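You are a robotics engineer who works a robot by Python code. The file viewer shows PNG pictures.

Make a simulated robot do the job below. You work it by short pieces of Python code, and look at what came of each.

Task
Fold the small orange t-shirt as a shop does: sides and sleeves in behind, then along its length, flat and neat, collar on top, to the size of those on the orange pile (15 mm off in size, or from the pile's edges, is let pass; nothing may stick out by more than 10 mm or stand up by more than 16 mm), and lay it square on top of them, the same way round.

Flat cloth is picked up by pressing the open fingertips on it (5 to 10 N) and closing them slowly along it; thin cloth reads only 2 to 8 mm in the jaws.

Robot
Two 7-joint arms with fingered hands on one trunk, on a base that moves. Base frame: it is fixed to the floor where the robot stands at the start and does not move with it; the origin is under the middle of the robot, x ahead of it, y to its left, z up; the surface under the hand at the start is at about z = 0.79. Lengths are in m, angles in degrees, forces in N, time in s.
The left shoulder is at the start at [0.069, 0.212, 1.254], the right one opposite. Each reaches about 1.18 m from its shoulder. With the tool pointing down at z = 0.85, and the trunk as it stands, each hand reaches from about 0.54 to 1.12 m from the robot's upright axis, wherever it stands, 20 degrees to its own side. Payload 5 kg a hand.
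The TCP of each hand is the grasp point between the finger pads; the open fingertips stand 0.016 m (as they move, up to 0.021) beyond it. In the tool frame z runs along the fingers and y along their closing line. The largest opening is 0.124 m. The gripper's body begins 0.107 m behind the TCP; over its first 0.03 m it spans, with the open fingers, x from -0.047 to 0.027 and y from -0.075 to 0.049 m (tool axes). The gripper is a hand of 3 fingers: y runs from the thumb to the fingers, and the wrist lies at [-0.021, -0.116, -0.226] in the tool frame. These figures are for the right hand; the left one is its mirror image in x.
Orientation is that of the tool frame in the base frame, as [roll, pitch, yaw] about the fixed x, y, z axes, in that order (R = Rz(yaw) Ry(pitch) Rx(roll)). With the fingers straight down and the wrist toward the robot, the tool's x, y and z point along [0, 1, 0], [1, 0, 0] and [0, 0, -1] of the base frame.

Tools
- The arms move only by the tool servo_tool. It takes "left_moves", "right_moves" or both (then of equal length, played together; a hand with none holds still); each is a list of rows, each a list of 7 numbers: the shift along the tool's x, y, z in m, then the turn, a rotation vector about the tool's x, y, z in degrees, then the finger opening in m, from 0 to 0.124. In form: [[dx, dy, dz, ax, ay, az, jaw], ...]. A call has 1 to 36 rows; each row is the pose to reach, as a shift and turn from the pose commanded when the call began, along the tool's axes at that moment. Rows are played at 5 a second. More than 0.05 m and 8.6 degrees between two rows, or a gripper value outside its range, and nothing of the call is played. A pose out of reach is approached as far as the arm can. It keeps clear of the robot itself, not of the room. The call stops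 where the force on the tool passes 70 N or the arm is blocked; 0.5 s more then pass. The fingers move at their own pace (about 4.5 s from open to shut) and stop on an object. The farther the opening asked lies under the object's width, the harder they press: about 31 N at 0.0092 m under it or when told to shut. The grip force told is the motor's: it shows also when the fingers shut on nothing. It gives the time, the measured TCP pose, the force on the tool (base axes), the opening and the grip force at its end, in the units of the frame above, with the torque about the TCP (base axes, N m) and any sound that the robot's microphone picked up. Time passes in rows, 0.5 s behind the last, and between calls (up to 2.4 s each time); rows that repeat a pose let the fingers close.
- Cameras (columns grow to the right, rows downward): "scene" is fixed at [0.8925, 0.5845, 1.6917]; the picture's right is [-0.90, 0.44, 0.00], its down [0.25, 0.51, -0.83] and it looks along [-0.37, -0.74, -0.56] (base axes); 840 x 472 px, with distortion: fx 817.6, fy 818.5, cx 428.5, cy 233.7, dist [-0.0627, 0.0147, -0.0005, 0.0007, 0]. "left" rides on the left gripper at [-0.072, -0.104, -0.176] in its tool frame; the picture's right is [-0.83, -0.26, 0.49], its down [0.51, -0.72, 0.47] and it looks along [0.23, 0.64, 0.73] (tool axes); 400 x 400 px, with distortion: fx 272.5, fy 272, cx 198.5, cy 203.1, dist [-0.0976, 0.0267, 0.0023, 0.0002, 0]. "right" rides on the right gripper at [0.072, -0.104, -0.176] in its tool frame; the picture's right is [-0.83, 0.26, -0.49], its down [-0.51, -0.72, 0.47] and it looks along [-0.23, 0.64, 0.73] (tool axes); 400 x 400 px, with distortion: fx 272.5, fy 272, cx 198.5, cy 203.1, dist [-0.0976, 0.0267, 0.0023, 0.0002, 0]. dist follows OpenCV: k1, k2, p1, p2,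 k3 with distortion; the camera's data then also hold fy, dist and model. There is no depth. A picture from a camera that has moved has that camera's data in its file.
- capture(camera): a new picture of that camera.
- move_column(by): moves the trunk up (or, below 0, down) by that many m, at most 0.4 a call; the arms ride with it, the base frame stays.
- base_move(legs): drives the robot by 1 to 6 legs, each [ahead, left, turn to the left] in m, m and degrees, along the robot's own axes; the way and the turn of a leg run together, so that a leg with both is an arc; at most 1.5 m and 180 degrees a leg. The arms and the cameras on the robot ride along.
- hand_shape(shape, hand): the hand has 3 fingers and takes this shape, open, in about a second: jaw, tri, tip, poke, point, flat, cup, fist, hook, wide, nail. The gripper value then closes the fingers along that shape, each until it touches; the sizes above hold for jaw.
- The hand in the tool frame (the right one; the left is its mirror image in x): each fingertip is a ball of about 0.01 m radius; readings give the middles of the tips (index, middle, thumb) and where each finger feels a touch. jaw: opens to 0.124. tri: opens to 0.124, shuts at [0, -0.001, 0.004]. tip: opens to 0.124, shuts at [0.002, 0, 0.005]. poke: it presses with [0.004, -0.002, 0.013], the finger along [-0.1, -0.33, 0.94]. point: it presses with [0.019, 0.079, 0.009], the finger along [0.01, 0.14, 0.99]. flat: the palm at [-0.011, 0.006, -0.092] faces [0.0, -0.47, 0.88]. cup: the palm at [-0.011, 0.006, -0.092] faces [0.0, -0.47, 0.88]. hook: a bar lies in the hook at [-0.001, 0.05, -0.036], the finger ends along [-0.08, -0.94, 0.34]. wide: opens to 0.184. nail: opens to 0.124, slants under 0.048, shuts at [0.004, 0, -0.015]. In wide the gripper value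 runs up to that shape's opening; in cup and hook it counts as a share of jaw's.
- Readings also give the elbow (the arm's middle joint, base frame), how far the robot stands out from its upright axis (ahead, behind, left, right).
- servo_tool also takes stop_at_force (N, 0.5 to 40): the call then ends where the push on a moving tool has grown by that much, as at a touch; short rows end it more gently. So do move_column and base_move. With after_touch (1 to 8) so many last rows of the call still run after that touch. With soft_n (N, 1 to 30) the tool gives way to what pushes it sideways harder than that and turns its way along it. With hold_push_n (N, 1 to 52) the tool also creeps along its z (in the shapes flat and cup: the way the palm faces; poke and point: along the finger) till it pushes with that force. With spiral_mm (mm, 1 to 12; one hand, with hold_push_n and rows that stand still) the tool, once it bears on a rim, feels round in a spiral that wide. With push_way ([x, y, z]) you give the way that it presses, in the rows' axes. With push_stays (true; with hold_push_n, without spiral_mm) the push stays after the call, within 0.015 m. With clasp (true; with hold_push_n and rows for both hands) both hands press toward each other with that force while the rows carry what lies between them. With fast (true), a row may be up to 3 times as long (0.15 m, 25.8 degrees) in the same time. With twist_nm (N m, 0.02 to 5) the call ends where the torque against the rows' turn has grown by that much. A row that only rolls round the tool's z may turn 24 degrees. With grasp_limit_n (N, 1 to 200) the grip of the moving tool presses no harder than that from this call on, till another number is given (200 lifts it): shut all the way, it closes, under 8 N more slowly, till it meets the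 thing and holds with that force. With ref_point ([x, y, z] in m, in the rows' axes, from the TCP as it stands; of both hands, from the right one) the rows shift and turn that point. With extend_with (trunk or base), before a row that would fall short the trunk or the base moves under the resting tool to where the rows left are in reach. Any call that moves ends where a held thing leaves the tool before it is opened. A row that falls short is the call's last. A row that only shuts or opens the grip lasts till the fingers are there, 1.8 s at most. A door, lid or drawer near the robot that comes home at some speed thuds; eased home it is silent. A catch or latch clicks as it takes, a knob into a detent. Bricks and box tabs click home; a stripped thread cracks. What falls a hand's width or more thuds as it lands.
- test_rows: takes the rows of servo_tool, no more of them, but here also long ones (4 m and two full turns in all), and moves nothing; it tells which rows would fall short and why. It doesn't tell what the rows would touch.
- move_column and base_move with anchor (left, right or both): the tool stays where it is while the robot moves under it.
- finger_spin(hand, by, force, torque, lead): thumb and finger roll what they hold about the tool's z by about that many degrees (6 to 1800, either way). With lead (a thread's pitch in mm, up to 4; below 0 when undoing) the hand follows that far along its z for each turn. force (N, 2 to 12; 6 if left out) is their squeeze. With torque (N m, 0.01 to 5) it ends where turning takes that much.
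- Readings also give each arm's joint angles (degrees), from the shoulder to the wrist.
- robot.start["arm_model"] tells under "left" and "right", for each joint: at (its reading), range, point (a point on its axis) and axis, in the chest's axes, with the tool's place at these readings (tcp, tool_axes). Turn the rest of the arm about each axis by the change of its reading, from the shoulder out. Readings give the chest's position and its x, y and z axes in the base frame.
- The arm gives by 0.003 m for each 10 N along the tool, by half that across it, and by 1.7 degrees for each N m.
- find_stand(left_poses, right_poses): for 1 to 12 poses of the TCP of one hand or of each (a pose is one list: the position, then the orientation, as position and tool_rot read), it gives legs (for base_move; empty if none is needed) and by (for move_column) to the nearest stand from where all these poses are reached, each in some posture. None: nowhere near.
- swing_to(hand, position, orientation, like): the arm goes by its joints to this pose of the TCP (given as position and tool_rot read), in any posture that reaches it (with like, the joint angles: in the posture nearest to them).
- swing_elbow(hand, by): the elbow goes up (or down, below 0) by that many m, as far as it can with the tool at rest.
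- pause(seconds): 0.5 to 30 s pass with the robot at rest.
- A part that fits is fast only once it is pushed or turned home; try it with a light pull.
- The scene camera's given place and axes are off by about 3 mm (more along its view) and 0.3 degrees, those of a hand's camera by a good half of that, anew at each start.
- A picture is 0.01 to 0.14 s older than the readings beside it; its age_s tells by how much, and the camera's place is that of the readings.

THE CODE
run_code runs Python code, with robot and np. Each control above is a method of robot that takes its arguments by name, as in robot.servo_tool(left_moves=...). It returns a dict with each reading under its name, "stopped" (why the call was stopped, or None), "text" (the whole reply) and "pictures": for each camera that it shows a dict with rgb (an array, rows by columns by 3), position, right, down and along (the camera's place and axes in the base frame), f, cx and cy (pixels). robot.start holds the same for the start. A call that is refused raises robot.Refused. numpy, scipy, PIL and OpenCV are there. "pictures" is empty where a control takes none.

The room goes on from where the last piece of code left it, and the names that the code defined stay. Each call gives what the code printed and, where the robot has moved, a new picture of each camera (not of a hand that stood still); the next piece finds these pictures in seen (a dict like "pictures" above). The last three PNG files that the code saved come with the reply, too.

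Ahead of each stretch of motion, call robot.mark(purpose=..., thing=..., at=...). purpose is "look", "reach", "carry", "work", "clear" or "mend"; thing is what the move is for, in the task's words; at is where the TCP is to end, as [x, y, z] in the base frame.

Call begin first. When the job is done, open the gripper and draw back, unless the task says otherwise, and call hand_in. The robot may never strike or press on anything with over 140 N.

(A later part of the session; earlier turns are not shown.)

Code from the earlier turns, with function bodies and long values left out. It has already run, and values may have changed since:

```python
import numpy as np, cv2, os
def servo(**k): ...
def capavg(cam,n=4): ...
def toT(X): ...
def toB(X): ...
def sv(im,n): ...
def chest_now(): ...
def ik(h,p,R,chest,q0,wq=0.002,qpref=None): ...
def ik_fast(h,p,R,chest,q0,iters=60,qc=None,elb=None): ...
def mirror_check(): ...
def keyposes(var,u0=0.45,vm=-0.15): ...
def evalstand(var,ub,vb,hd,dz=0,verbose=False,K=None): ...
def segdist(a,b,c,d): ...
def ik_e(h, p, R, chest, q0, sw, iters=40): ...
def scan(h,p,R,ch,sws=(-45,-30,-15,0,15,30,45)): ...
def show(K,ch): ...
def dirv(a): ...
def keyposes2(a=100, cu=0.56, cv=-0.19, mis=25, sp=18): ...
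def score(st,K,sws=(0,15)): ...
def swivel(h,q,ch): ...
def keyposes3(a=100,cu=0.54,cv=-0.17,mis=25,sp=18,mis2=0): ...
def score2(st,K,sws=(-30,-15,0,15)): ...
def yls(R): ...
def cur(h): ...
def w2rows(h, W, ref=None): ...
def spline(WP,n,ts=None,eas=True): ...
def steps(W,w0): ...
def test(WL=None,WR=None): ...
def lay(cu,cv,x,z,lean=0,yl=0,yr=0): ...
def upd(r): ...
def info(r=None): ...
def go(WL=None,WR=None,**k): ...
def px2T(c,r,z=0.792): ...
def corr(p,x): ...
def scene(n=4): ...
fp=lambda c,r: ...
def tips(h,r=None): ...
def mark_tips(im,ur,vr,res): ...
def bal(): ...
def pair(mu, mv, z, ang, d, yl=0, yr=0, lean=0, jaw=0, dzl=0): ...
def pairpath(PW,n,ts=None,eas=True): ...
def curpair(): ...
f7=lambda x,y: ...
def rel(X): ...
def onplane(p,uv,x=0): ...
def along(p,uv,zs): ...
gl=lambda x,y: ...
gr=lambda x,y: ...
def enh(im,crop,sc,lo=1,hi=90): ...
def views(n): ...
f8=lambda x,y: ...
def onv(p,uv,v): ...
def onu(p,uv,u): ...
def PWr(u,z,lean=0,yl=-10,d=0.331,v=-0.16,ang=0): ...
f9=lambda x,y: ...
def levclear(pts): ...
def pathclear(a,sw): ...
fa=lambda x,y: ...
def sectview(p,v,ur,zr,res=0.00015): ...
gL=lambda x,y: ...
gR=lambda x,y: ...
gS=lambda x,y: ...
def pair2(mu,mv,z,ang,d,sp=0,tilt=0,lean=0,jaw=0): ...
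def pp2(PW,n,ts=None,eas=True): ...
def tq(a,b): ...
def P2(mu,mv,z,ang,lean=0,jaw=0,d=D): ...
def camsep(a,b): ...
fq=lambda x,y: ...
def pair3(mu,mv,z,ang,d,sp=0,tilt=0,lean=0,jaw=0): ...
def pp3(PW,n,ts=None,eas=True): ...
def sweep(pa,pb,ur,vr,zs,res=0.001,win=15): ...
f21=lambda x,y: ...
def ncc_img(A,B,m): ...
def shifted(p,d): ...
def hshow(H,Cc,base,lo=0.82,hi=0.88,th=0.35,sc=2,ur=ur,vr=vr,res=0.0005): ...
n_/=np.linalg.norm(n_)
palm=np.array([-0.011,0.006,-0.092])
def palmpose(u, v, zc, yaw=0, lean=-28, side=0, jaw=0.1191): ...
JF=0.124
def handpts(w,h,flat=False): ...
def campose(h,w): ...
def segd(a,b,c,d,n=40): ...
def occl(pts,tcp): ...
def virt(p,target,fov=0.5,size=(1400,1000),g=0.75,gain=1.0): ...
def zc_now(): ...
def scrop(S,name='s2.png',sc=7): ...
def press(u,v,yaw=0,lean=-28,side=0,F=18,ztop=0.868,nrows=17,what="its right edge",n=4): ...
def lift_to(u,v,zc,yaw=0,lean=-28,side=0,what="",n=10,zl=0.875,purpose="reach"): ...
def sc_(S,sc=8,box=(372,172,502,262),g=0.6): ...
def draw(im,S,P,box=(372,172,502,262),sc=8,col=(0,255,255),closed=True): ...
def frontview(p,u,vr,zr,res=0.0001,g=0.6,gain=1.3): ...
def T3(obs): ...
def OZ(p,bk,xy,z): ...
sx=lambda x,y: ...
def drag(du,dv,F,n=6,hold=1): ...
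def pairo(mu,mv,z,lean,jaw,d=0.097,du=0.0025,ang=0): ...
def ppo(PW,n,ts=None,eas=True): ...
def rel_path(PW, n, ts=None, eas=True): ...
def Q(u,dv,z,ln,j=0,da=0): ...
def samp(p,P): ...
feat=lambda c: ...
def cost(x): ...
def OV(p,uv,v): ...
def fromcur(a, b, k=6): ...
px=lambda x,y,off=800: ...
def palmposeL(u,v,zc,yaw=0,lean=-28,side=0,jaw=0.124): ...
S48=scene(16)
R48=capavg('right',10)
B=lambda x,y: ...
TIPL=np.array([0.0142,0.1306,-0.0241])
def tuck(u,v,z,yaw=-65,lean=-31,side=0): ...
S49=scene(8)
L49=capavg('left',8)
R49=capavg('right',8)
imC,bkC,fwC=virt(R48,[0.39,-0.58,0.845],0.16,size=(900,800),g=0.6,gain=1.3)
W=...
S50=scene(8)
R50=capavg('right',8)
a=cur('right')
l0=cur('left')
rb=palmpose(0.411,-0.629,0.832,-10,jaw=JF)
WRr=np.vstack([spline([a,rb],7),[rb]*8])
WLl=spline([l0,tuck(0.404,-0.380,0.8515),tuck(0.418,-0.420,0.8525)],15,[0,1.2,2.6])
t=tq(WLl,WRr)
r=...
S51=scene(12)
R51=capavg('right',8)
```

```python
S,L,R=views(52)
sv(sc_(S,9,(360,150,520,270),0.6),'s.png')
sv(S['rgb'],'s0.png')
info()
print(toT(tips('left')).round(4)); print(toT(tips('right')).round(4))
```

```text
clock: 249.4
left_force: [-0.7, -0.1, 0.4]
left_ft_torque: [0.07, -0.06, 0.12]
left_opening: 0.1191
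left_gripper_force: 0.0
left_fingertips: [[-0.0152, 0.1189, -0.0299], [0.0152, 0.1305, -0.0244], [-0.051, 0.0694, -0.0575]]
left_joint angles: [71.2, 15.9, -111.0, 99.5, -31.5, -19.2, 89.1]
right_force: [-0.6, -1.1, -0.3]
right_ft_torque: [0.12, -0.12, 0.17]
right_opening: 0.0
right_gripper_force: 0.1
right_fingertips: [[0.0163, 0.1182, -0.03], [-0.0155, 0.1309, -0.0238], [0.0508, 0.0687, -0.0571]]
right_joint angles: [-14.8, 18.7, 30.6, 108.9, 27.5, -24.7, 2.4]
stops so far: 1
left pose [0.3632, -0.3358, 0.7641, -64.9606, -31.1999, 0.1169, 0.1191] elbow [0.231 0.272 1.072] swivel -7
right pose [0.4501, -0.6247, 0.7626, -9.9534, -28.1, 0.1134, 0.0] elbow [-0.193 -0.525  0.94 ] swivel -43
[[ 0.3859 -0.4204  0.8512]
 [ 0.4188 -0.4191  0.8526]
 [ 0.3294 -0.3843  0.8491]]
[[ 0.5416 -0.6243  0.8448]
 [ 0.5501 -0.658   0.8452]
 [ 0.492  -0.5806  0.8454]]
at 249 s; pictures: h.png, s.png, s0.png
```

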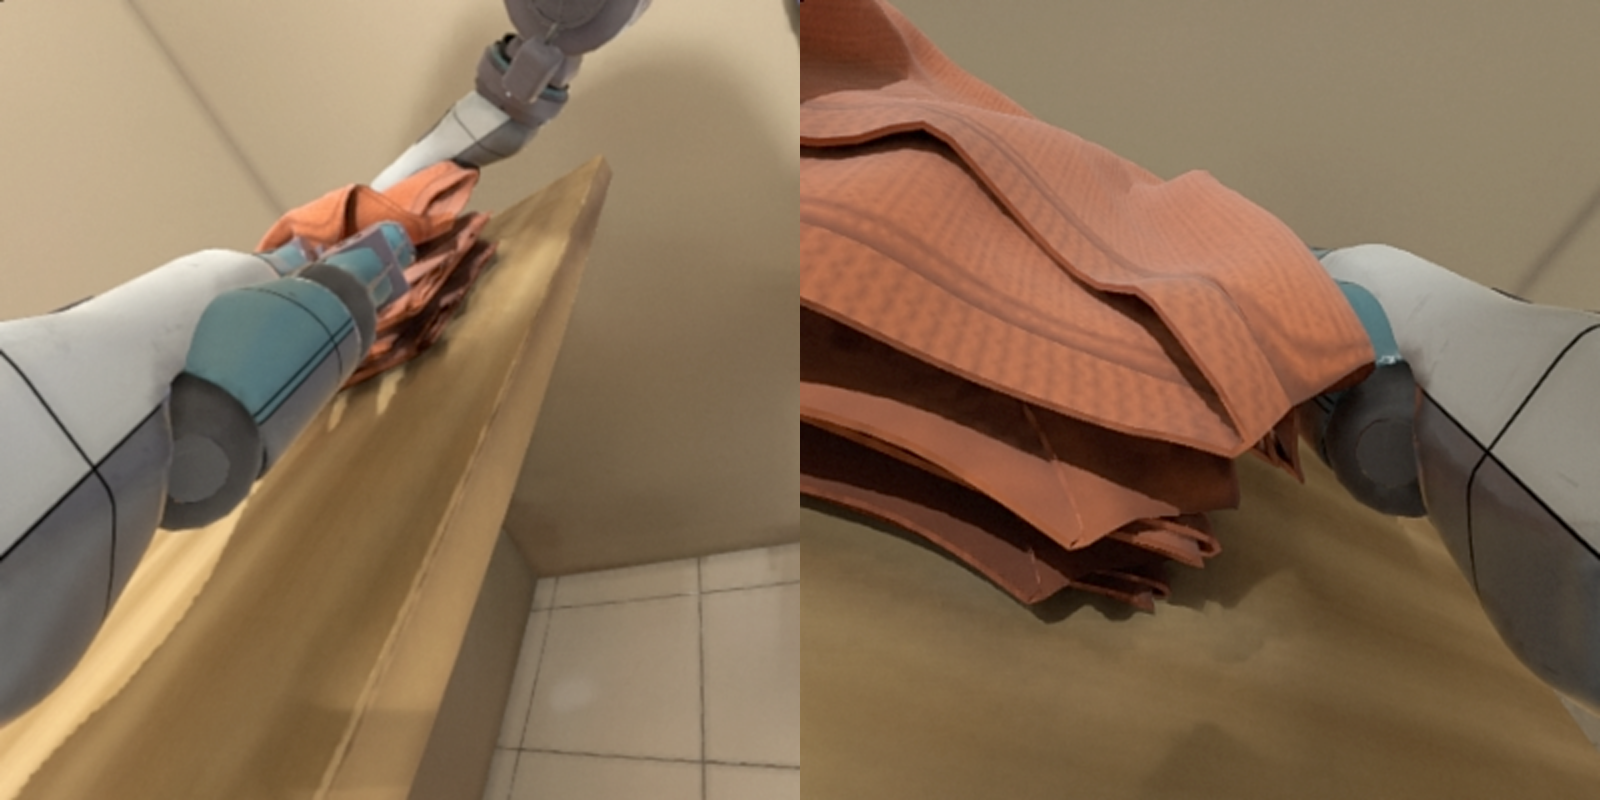

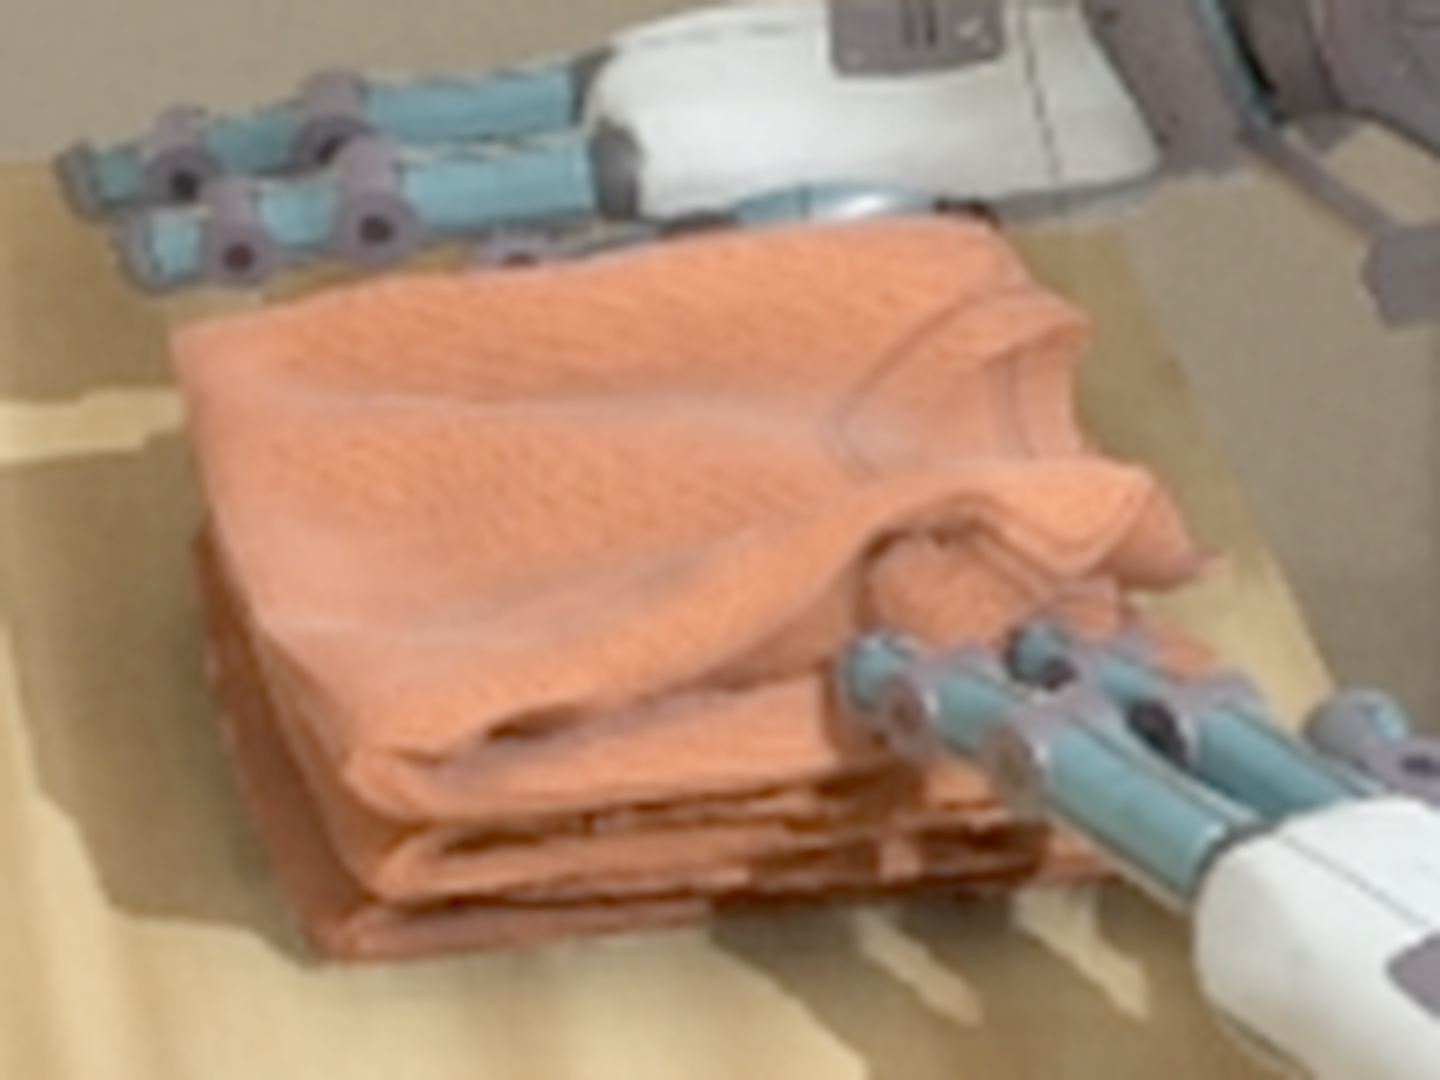

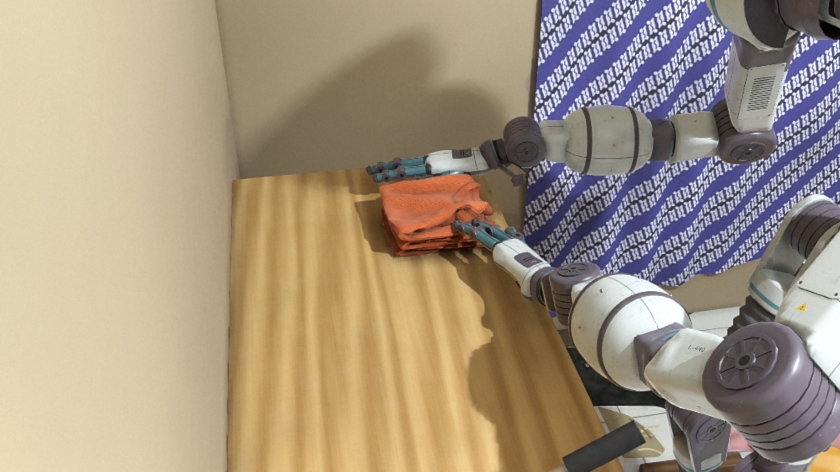

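```python
imL,bL,fL=virt(L,[0.40,-0.45,0.855],fov=0.35,size=(1400,900),g=0.8)
imR,bR,fR=virt(R,[0.38,-0.50,0.85],fov=0.8,size=(1400,900),g=0.8)
sv(imL,'l.png'); sv(imR,'r.png')
print(toT(L['position']),toT(R['position']))
sv(np.vstack([sc_(S48,5,(360,160,520,270),0.6),sc_(S,5,(360,160,520,270),0.6)]),'s.png')
```

```text
[ 0.2203108  -0.20376006  0.8607    ] [ 0.28957787 -0.52361542  0.8693    ]
at 249 s; pictures: l.png, r.png, s.png
```

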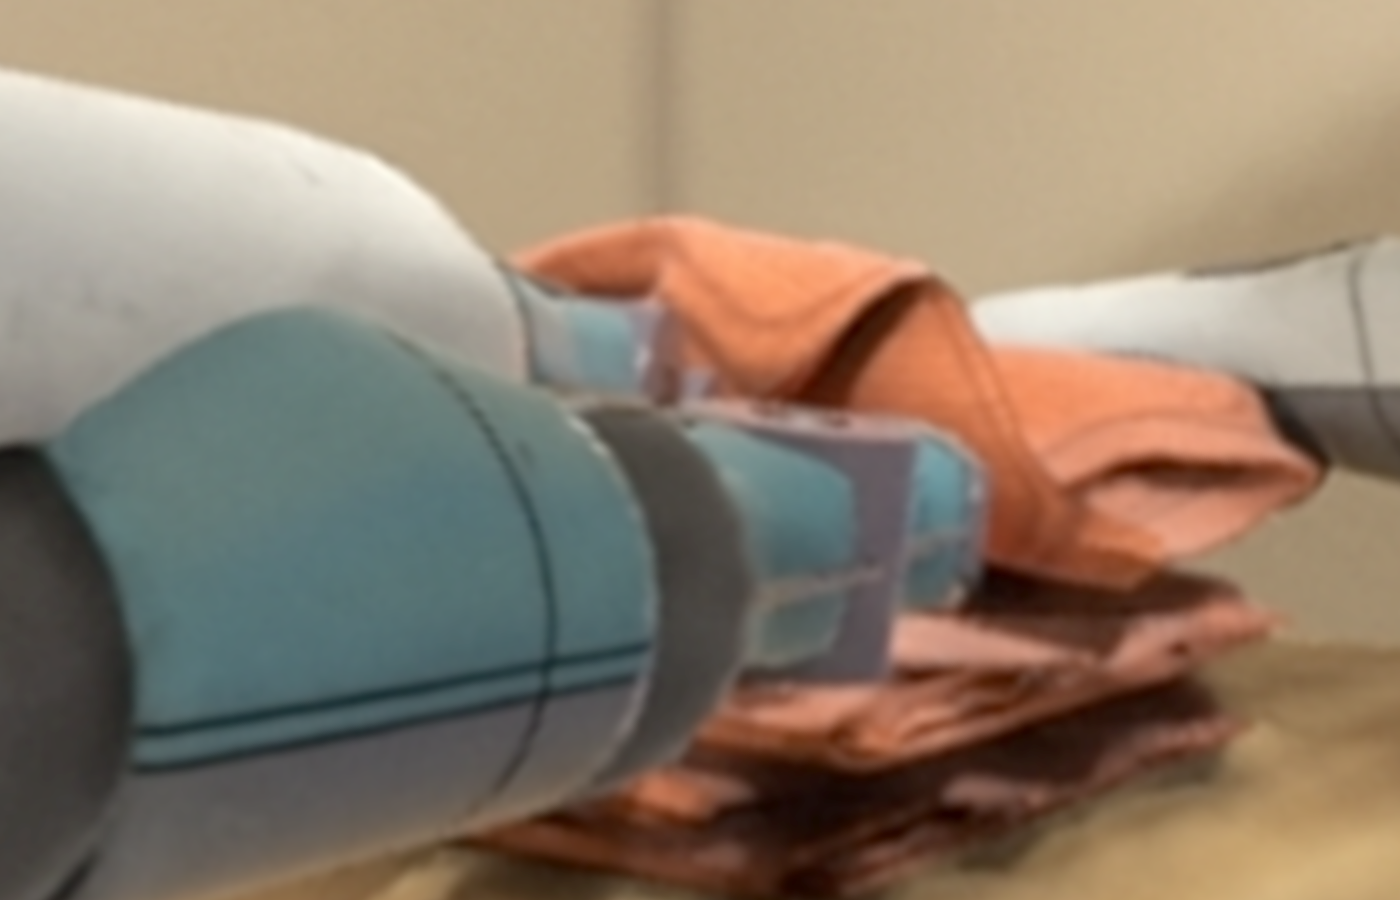

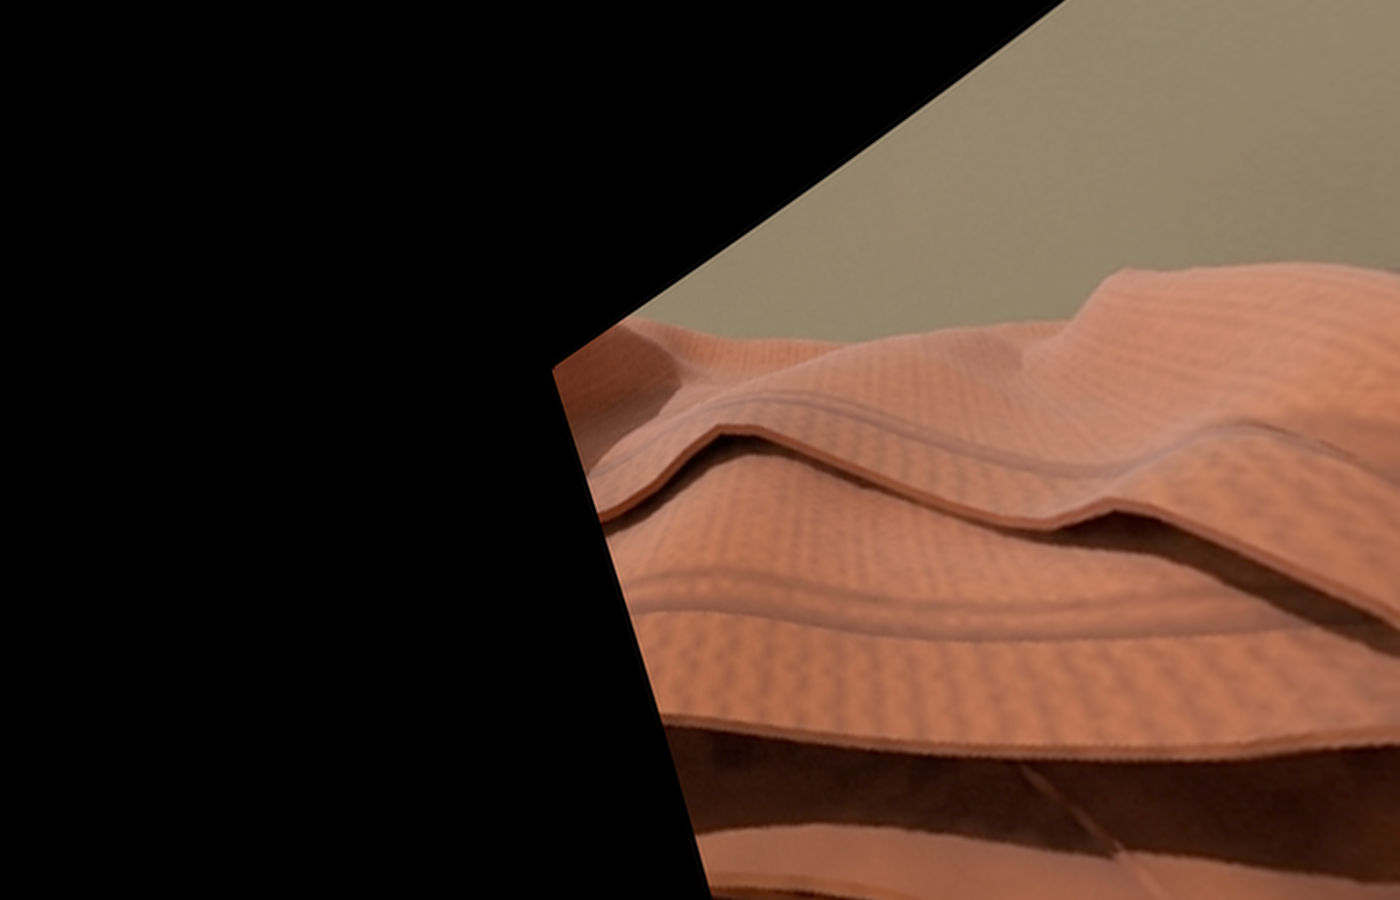

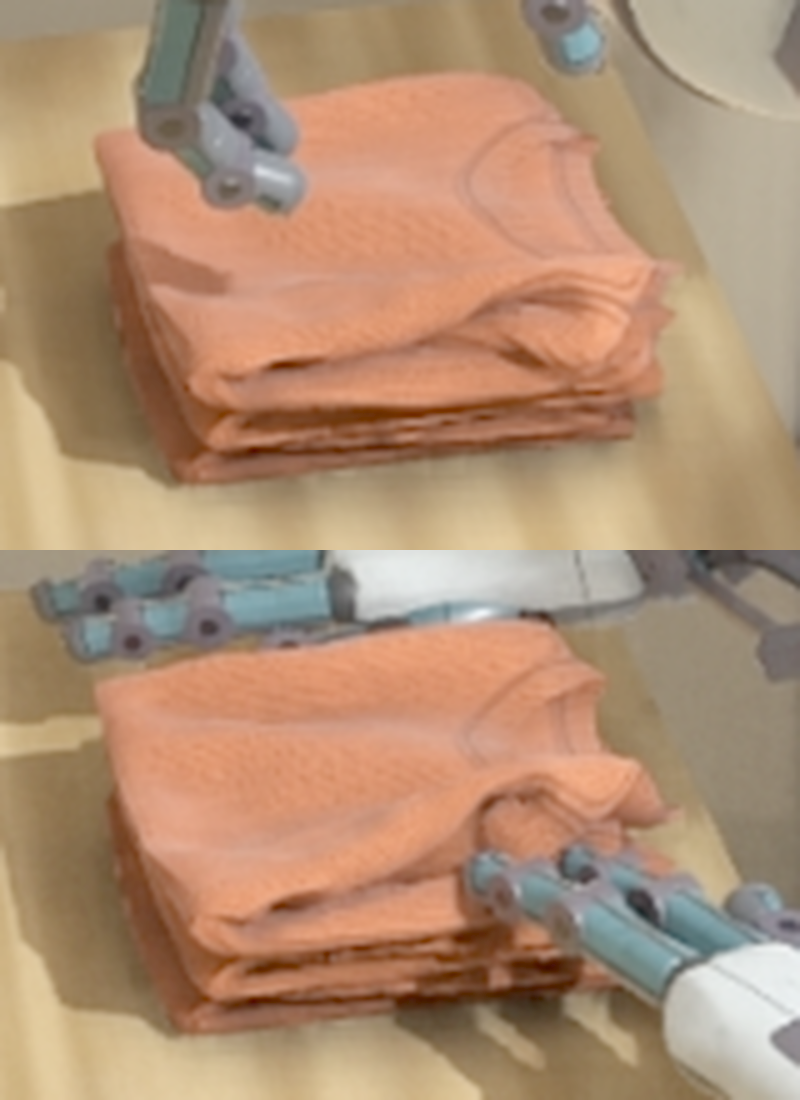

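```python
a=cur('left'); a[6]=JF
b=tuck(0.425,-0.440,0.8535)
W=spline([a,b],6)
print(steps(W,a)); test(WL=W)
robot.mark(purpose="work", thing="orange t-shirt: tuck left sleeve in behind", at=toB(b[:3]).tolist())
go(WL=W)
S53,L53,R53=views(53)
sv(sc_(S53,9,(360,150,520,270),0.6),'s.png')
print(toT(tips('left')).round(4))
```

```text
(np.float64(0.0043), np.float64(0.0))
every row is in reach
left fingertips at the last pose, as now bent (base frame): [[0.258, -0.529, 0.853], [0.291, -0.539, 0.854], [0.215, -0.479, 0.851]]
clock: 251.1
left_force: [-0.4, 0.0, 0.5]
left_ft_torque: [-0.01, -0.04, 0.1]
left_opening: 0.1191
left_gripper_force: 0.0
left_fingertips: [[-0.0162, 0.1187, -0.0301], [0.0152, 0.1305, -0.0244], [-0.051, 0.0694, -0.0575]]
left_joint angles: [71.8, 13.3, -111.5, 97.7, -31.0, -19.9, 90.0]
right_force: [-0.4, -1.1, -0.4]
right_ft_torque: [0.12, -0.1, 0.17]
right_opening: 0.0
right_gripper_force: 0.0
right_fingertips: [[0.0163, 0.1182, -0.03], [-0.0155, 0.1309, -0.0238], [0.0508, 0.0687, -0.0571]]
right_joint angles: [-14.8, 18.8, 30.6, 108.9, 27.5, -24.7, 2.4]
stops so far: 1
left pose [0.3694, -0.3561, 0.7659, -65.1608, -31.2999, 0.117, 0.1191] elbow [0.242 0.252 1.073] swivel -7
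right pose [0.45, -0.6246, 0.7627, -9.9534, -28.1, 0.1134, 0.0] elbow [-0.193 -0.525  0.94 ] swivel -43
[[ 0.3907 -0.4408  0.8533]
 [ 0.4246 -0.4394  0.8546]
 [ 0.3354 -0.4043  0.851 ]]
at 251 s; pictures: scene, left, h.png, s.png
```

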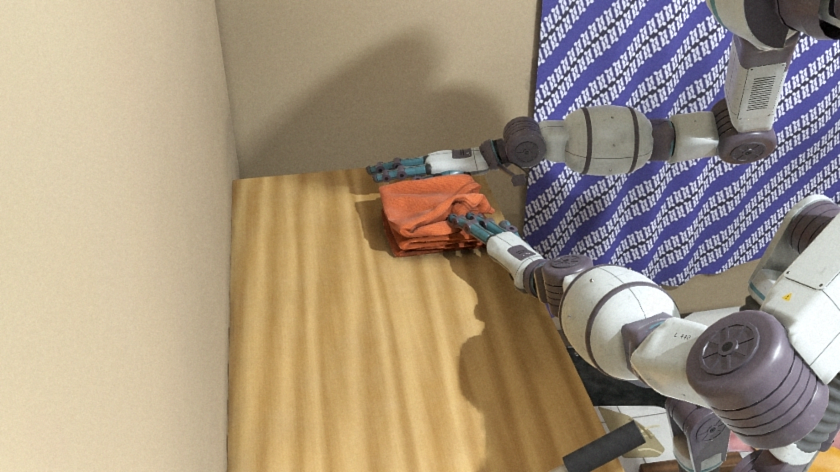

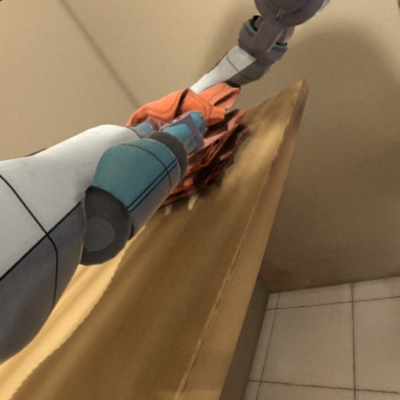

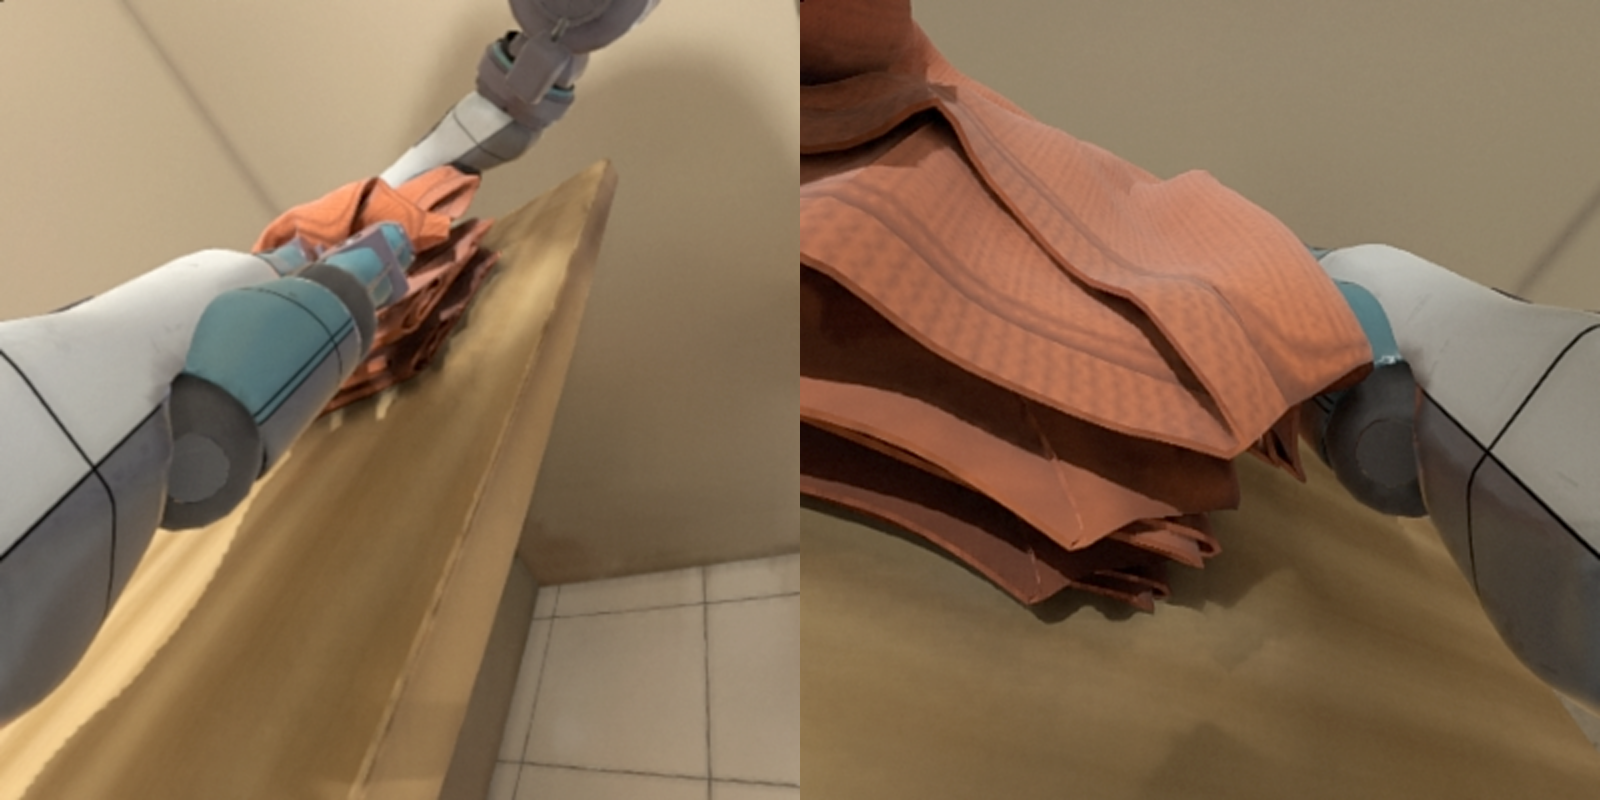

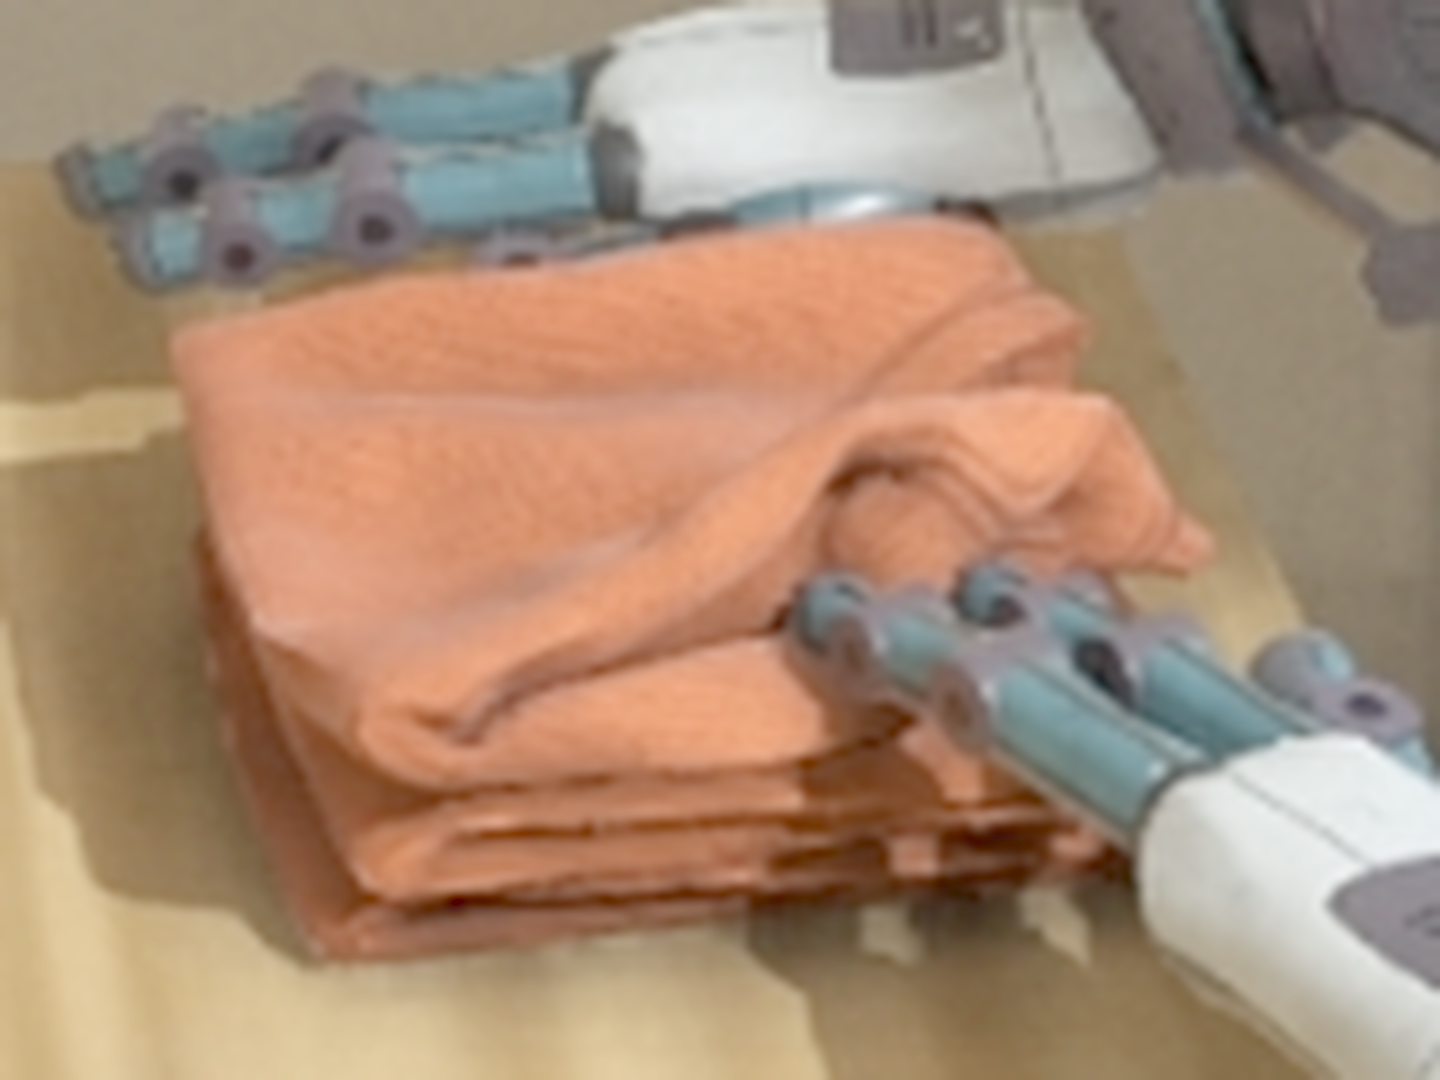

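```python
imL,bL,fL=virt(L53,[0.39,-0.47,0.865],fov=0.30,size=(1400,900),g=0.8)
imS,bS,fS=virt(S53,[0.42,-0.47,0.86],fov=0.085,size=(1400,900),g=0.6)
def grid(im,st=100):
    im=im.copy()
    for x in range(0,im.shape[1],st):
        cv2.line(im,(x,0),(x,10),(255,255,255),1); cv2.putText(im,str(x),(x+2,22),0,0.4,(255,255,255),1)
    for y in range(0,im.shape[0],st):
        cv2.line(im,(0,y),(10,y),(255,255,255),1); cv2.putText(im,str(y),(12,y+4),0,0.4,(255,255,255),1)
    return im
sv(grid(imL),'l.png'); sv(grid(imS),'s.png')
print(toT(S53['position']),toT(L53['position']))
```

```text
[0.7038908  0.80578881 1.69307493] [ 0.22612386 -0.22383637  0.8619    ]
at 251 s; pictures: l.png, s.png
```

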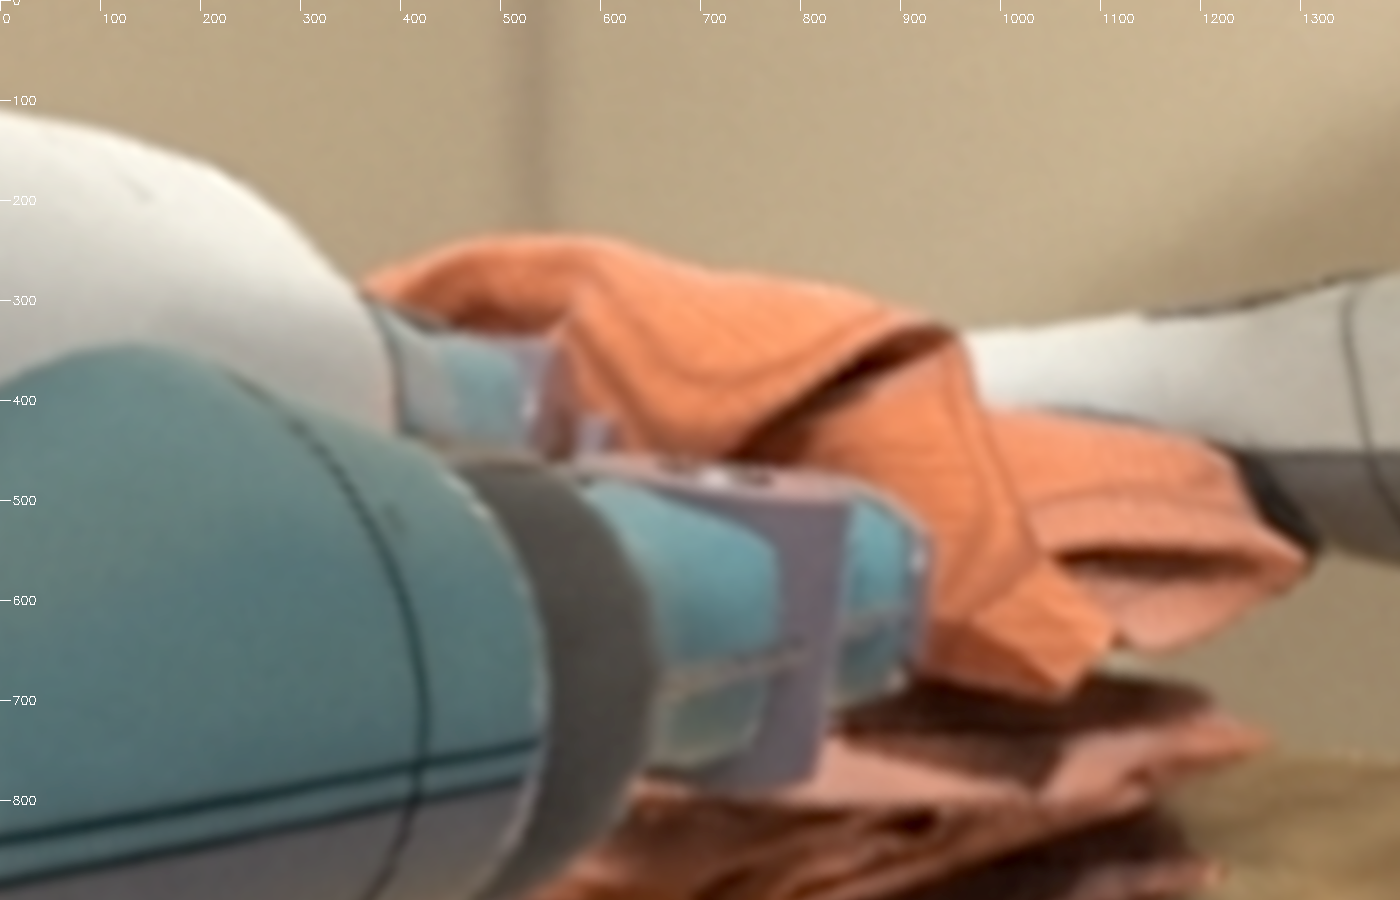

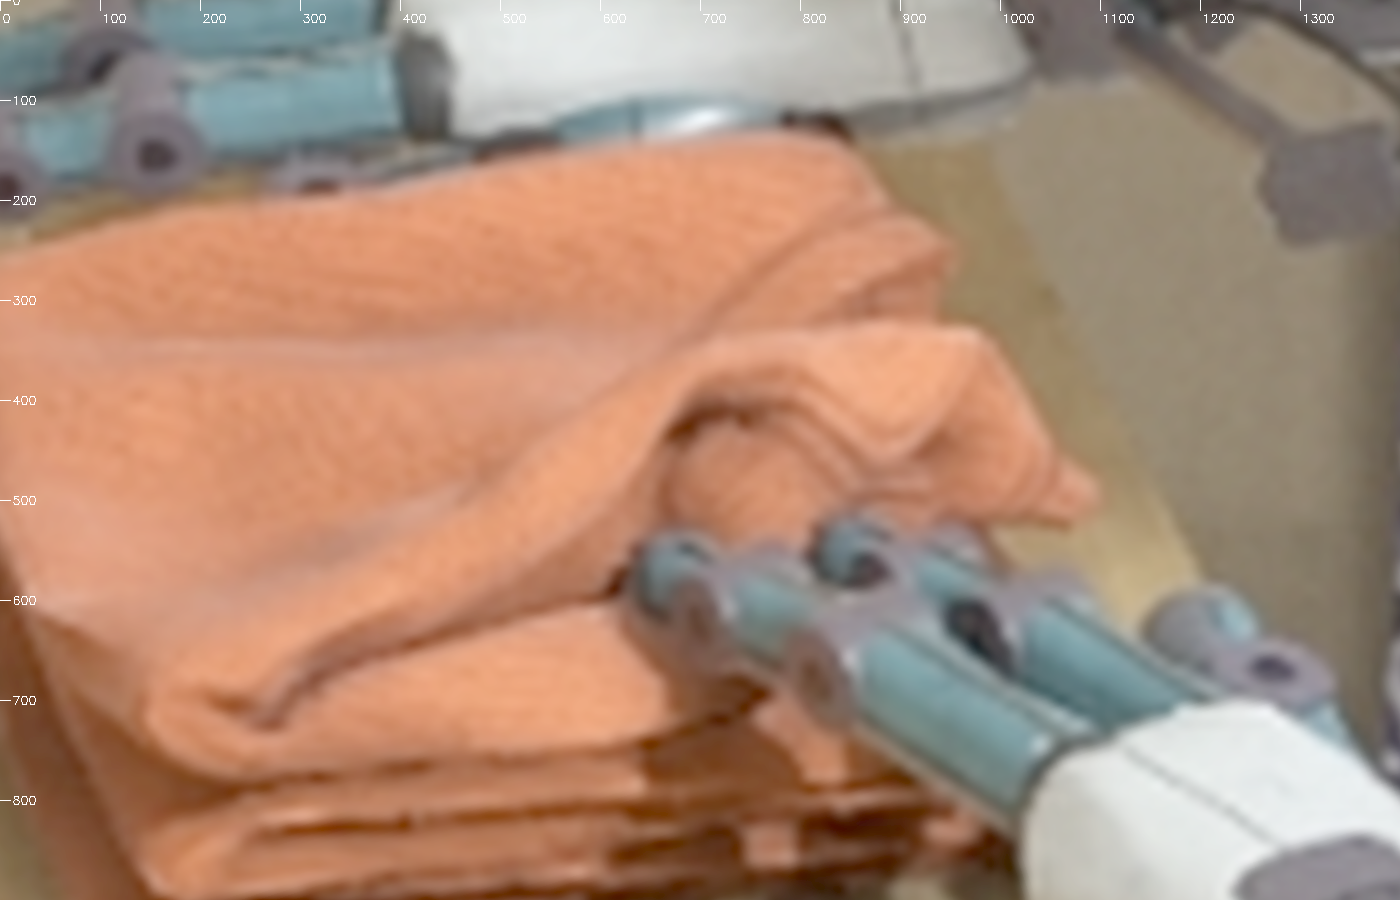

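```python
for nm,l,s in [('crest near',(945,330),(975,335)),('seam low',(715,385),(885,455)),('seam high',(590,265),(785,385)),('collar tip',(1060,695),(1070,520)),('collar tip2',(1115,630),(1098,490)),('R collar tip',(1310,560),(952,250))]:
    print(nm,T3([(L53,bL,l),(S53,bS,s)]))
print(fS(toT(tips('left'))),fL(toT(tips('left'))))
print(TIPL,palm,n_)
```

```text
crest near (array([ 0.3625, -0.4782,  0.8768]), array([4.2, 2.2]))
seam low (array([ 0.3843, -0.4574,  0.8682]), array([6.2, 3.3]))
seam high (array([ 0.4036, -0.4591,  0.8844]), array([5.2, 2.9]))
collar tip (array([ 0.3446, -0.4748,  0.8338]), array([3. , 1.6]))
collar tip2 (array([ 0.3386, -0.4747,  0.8409]), array([4.3, 2.2]))
R collar tip (array([ 0.3455, -0.5597,  0.8459]), array([4.1, 2.5]))
[[ 887.75244103  544.36401713]
 [ 711.51173774  564.2040161 ]
 [1226.23911186  624.75095893]] [[556.2800919  548.69398198]
 [330.81814553 533.55456424]
 [800.60569073 595.24360881]]
[ 0.0142  0.1306 -0.0241] [-0.011  0.006 -0.092] [ 0.         -0.47110841  0.88207532]
at 251 s; pictures: none, as the robot has not moved
```

```python
a=cur('right'); a[6]=JF
WP=[a,palmpose(0.411,-0.634,0.858,-10,jaw=JF),palmpose(0.409,-0.622,0.882,-9,jaw=JF),palmpose(0.405,-0.585,0.882,-6,jaw=JF),palmpose(0.403,-0.566,0.862,-5,jaw=JF),palmpose(0.403,-0.563,0.8445,-5,jaw=JF)]
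W=spline(WP,16,ts=[0,1,2,3.2,4.3,5.3])
print(steps(W,a)); test(WR=W)
print(handpts(W[-1],'right',True).round(3)); print(handpts(cur('left'),'left',True).round(3))
```

```text
(np.float64(0.0149), np.float64(1.2))
every row is in reach
right fingertips at the last pose, as now bent (base frame): [[0.366, -0.67, 0.857], [0.369, -0.704, 0.858], [0.327, -0.618, 0.859]]
[[ 0.274 -0.468  0.882]
 [ 0.232 -0.558  0.921]
 [ 0.39  -0.551  0.873]
 [ 0.337 -0.546  0.867]
 [ 0.532 -0.548  0.853]
 [ 0.544 -0.58   0.855]
 [ 0.479 -0.503  0.858]]
[[ 0.228 -0.223  0.862]
 [ 0.297 -0.151  0.899]
 [ 0.345 -0.304  0.86 ]
 [ 0.323 -0.256  0.851]
 [ 0.391 -0.44   0.849]
 [ 0.425 -0.44   0.851]
 [ 0.33  -0.405  0.85 ]]
at 251 s; pictures: scene
```

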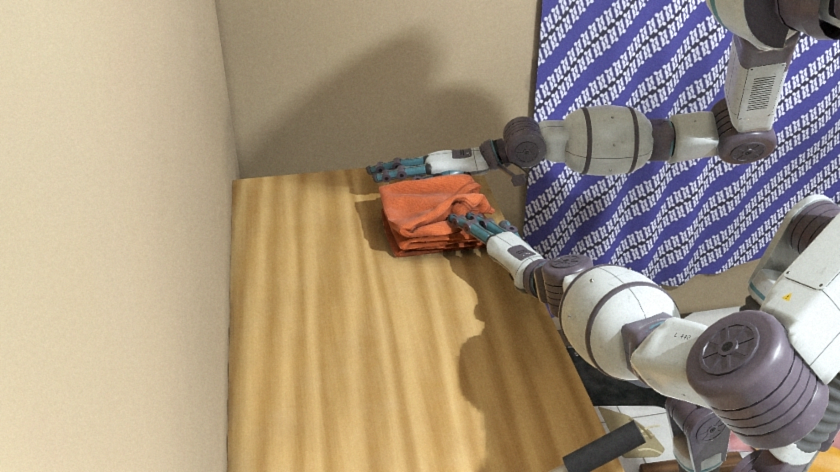

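```python
robot.mark(purpose="work", thing="orange t-shirt: smooth the top panel toward the left fold", at=toB(W[-1][:3]).tolist())
go(WR=W)
S54,L54,R54=views(54)
sv(sc_(S54,9,(360,150,520,270),0.6),'s.png')
print(zc_now())
```

```text
clock: 254.6
left_force: [-0.6, 0.0, 0.5]
left_ft_torque: [0.01, -0.06, 0.11]
left_opening: 0.0
left_gripper_force: 0.1
left_fingertips: [[-0.0162, 0.1187, -0.0301], [0.0152, 0.1305, -0.0244], [-0.051, 0.0694, -0.0575]]
left_joint angles: [71.8, 13.2, -111.5, 97.7, -31.0, -19.9, 90.0]
right_force: [-0.2, -0.6, -0.3]
right_ft_torque: [0.07, -0.08, 0.12]
right_opening: 0.0
right_gripper_force: 0.0
right_fingertips: [[0.0163, 0.1182, -0.03], [-0.0155, 0.1309, -0.0238], [0.0524, 0.07, -0.0577]]
right_joint angles: [-16.1, 16.7, 27.1, 114.9, 24.9, -26.5, 1.9]
stops so far: 1
left pose [0.3694, -0.3561, 0.766, -65.1608, -31.2999, 0.117, 0.0] elbow [0.242 0.252 1.074] swivel -7
right pose [0.4426, -0.5555, 0.7757, -4.8846, -28.2992, -0.4543, 0.0] elbow [-0.207 -0.51   0.938] swivel -46
[ 0.40353411 -0.56261508  0.84462365]
at 255 s; pictures: scene, right, left, h.png, s.png
```

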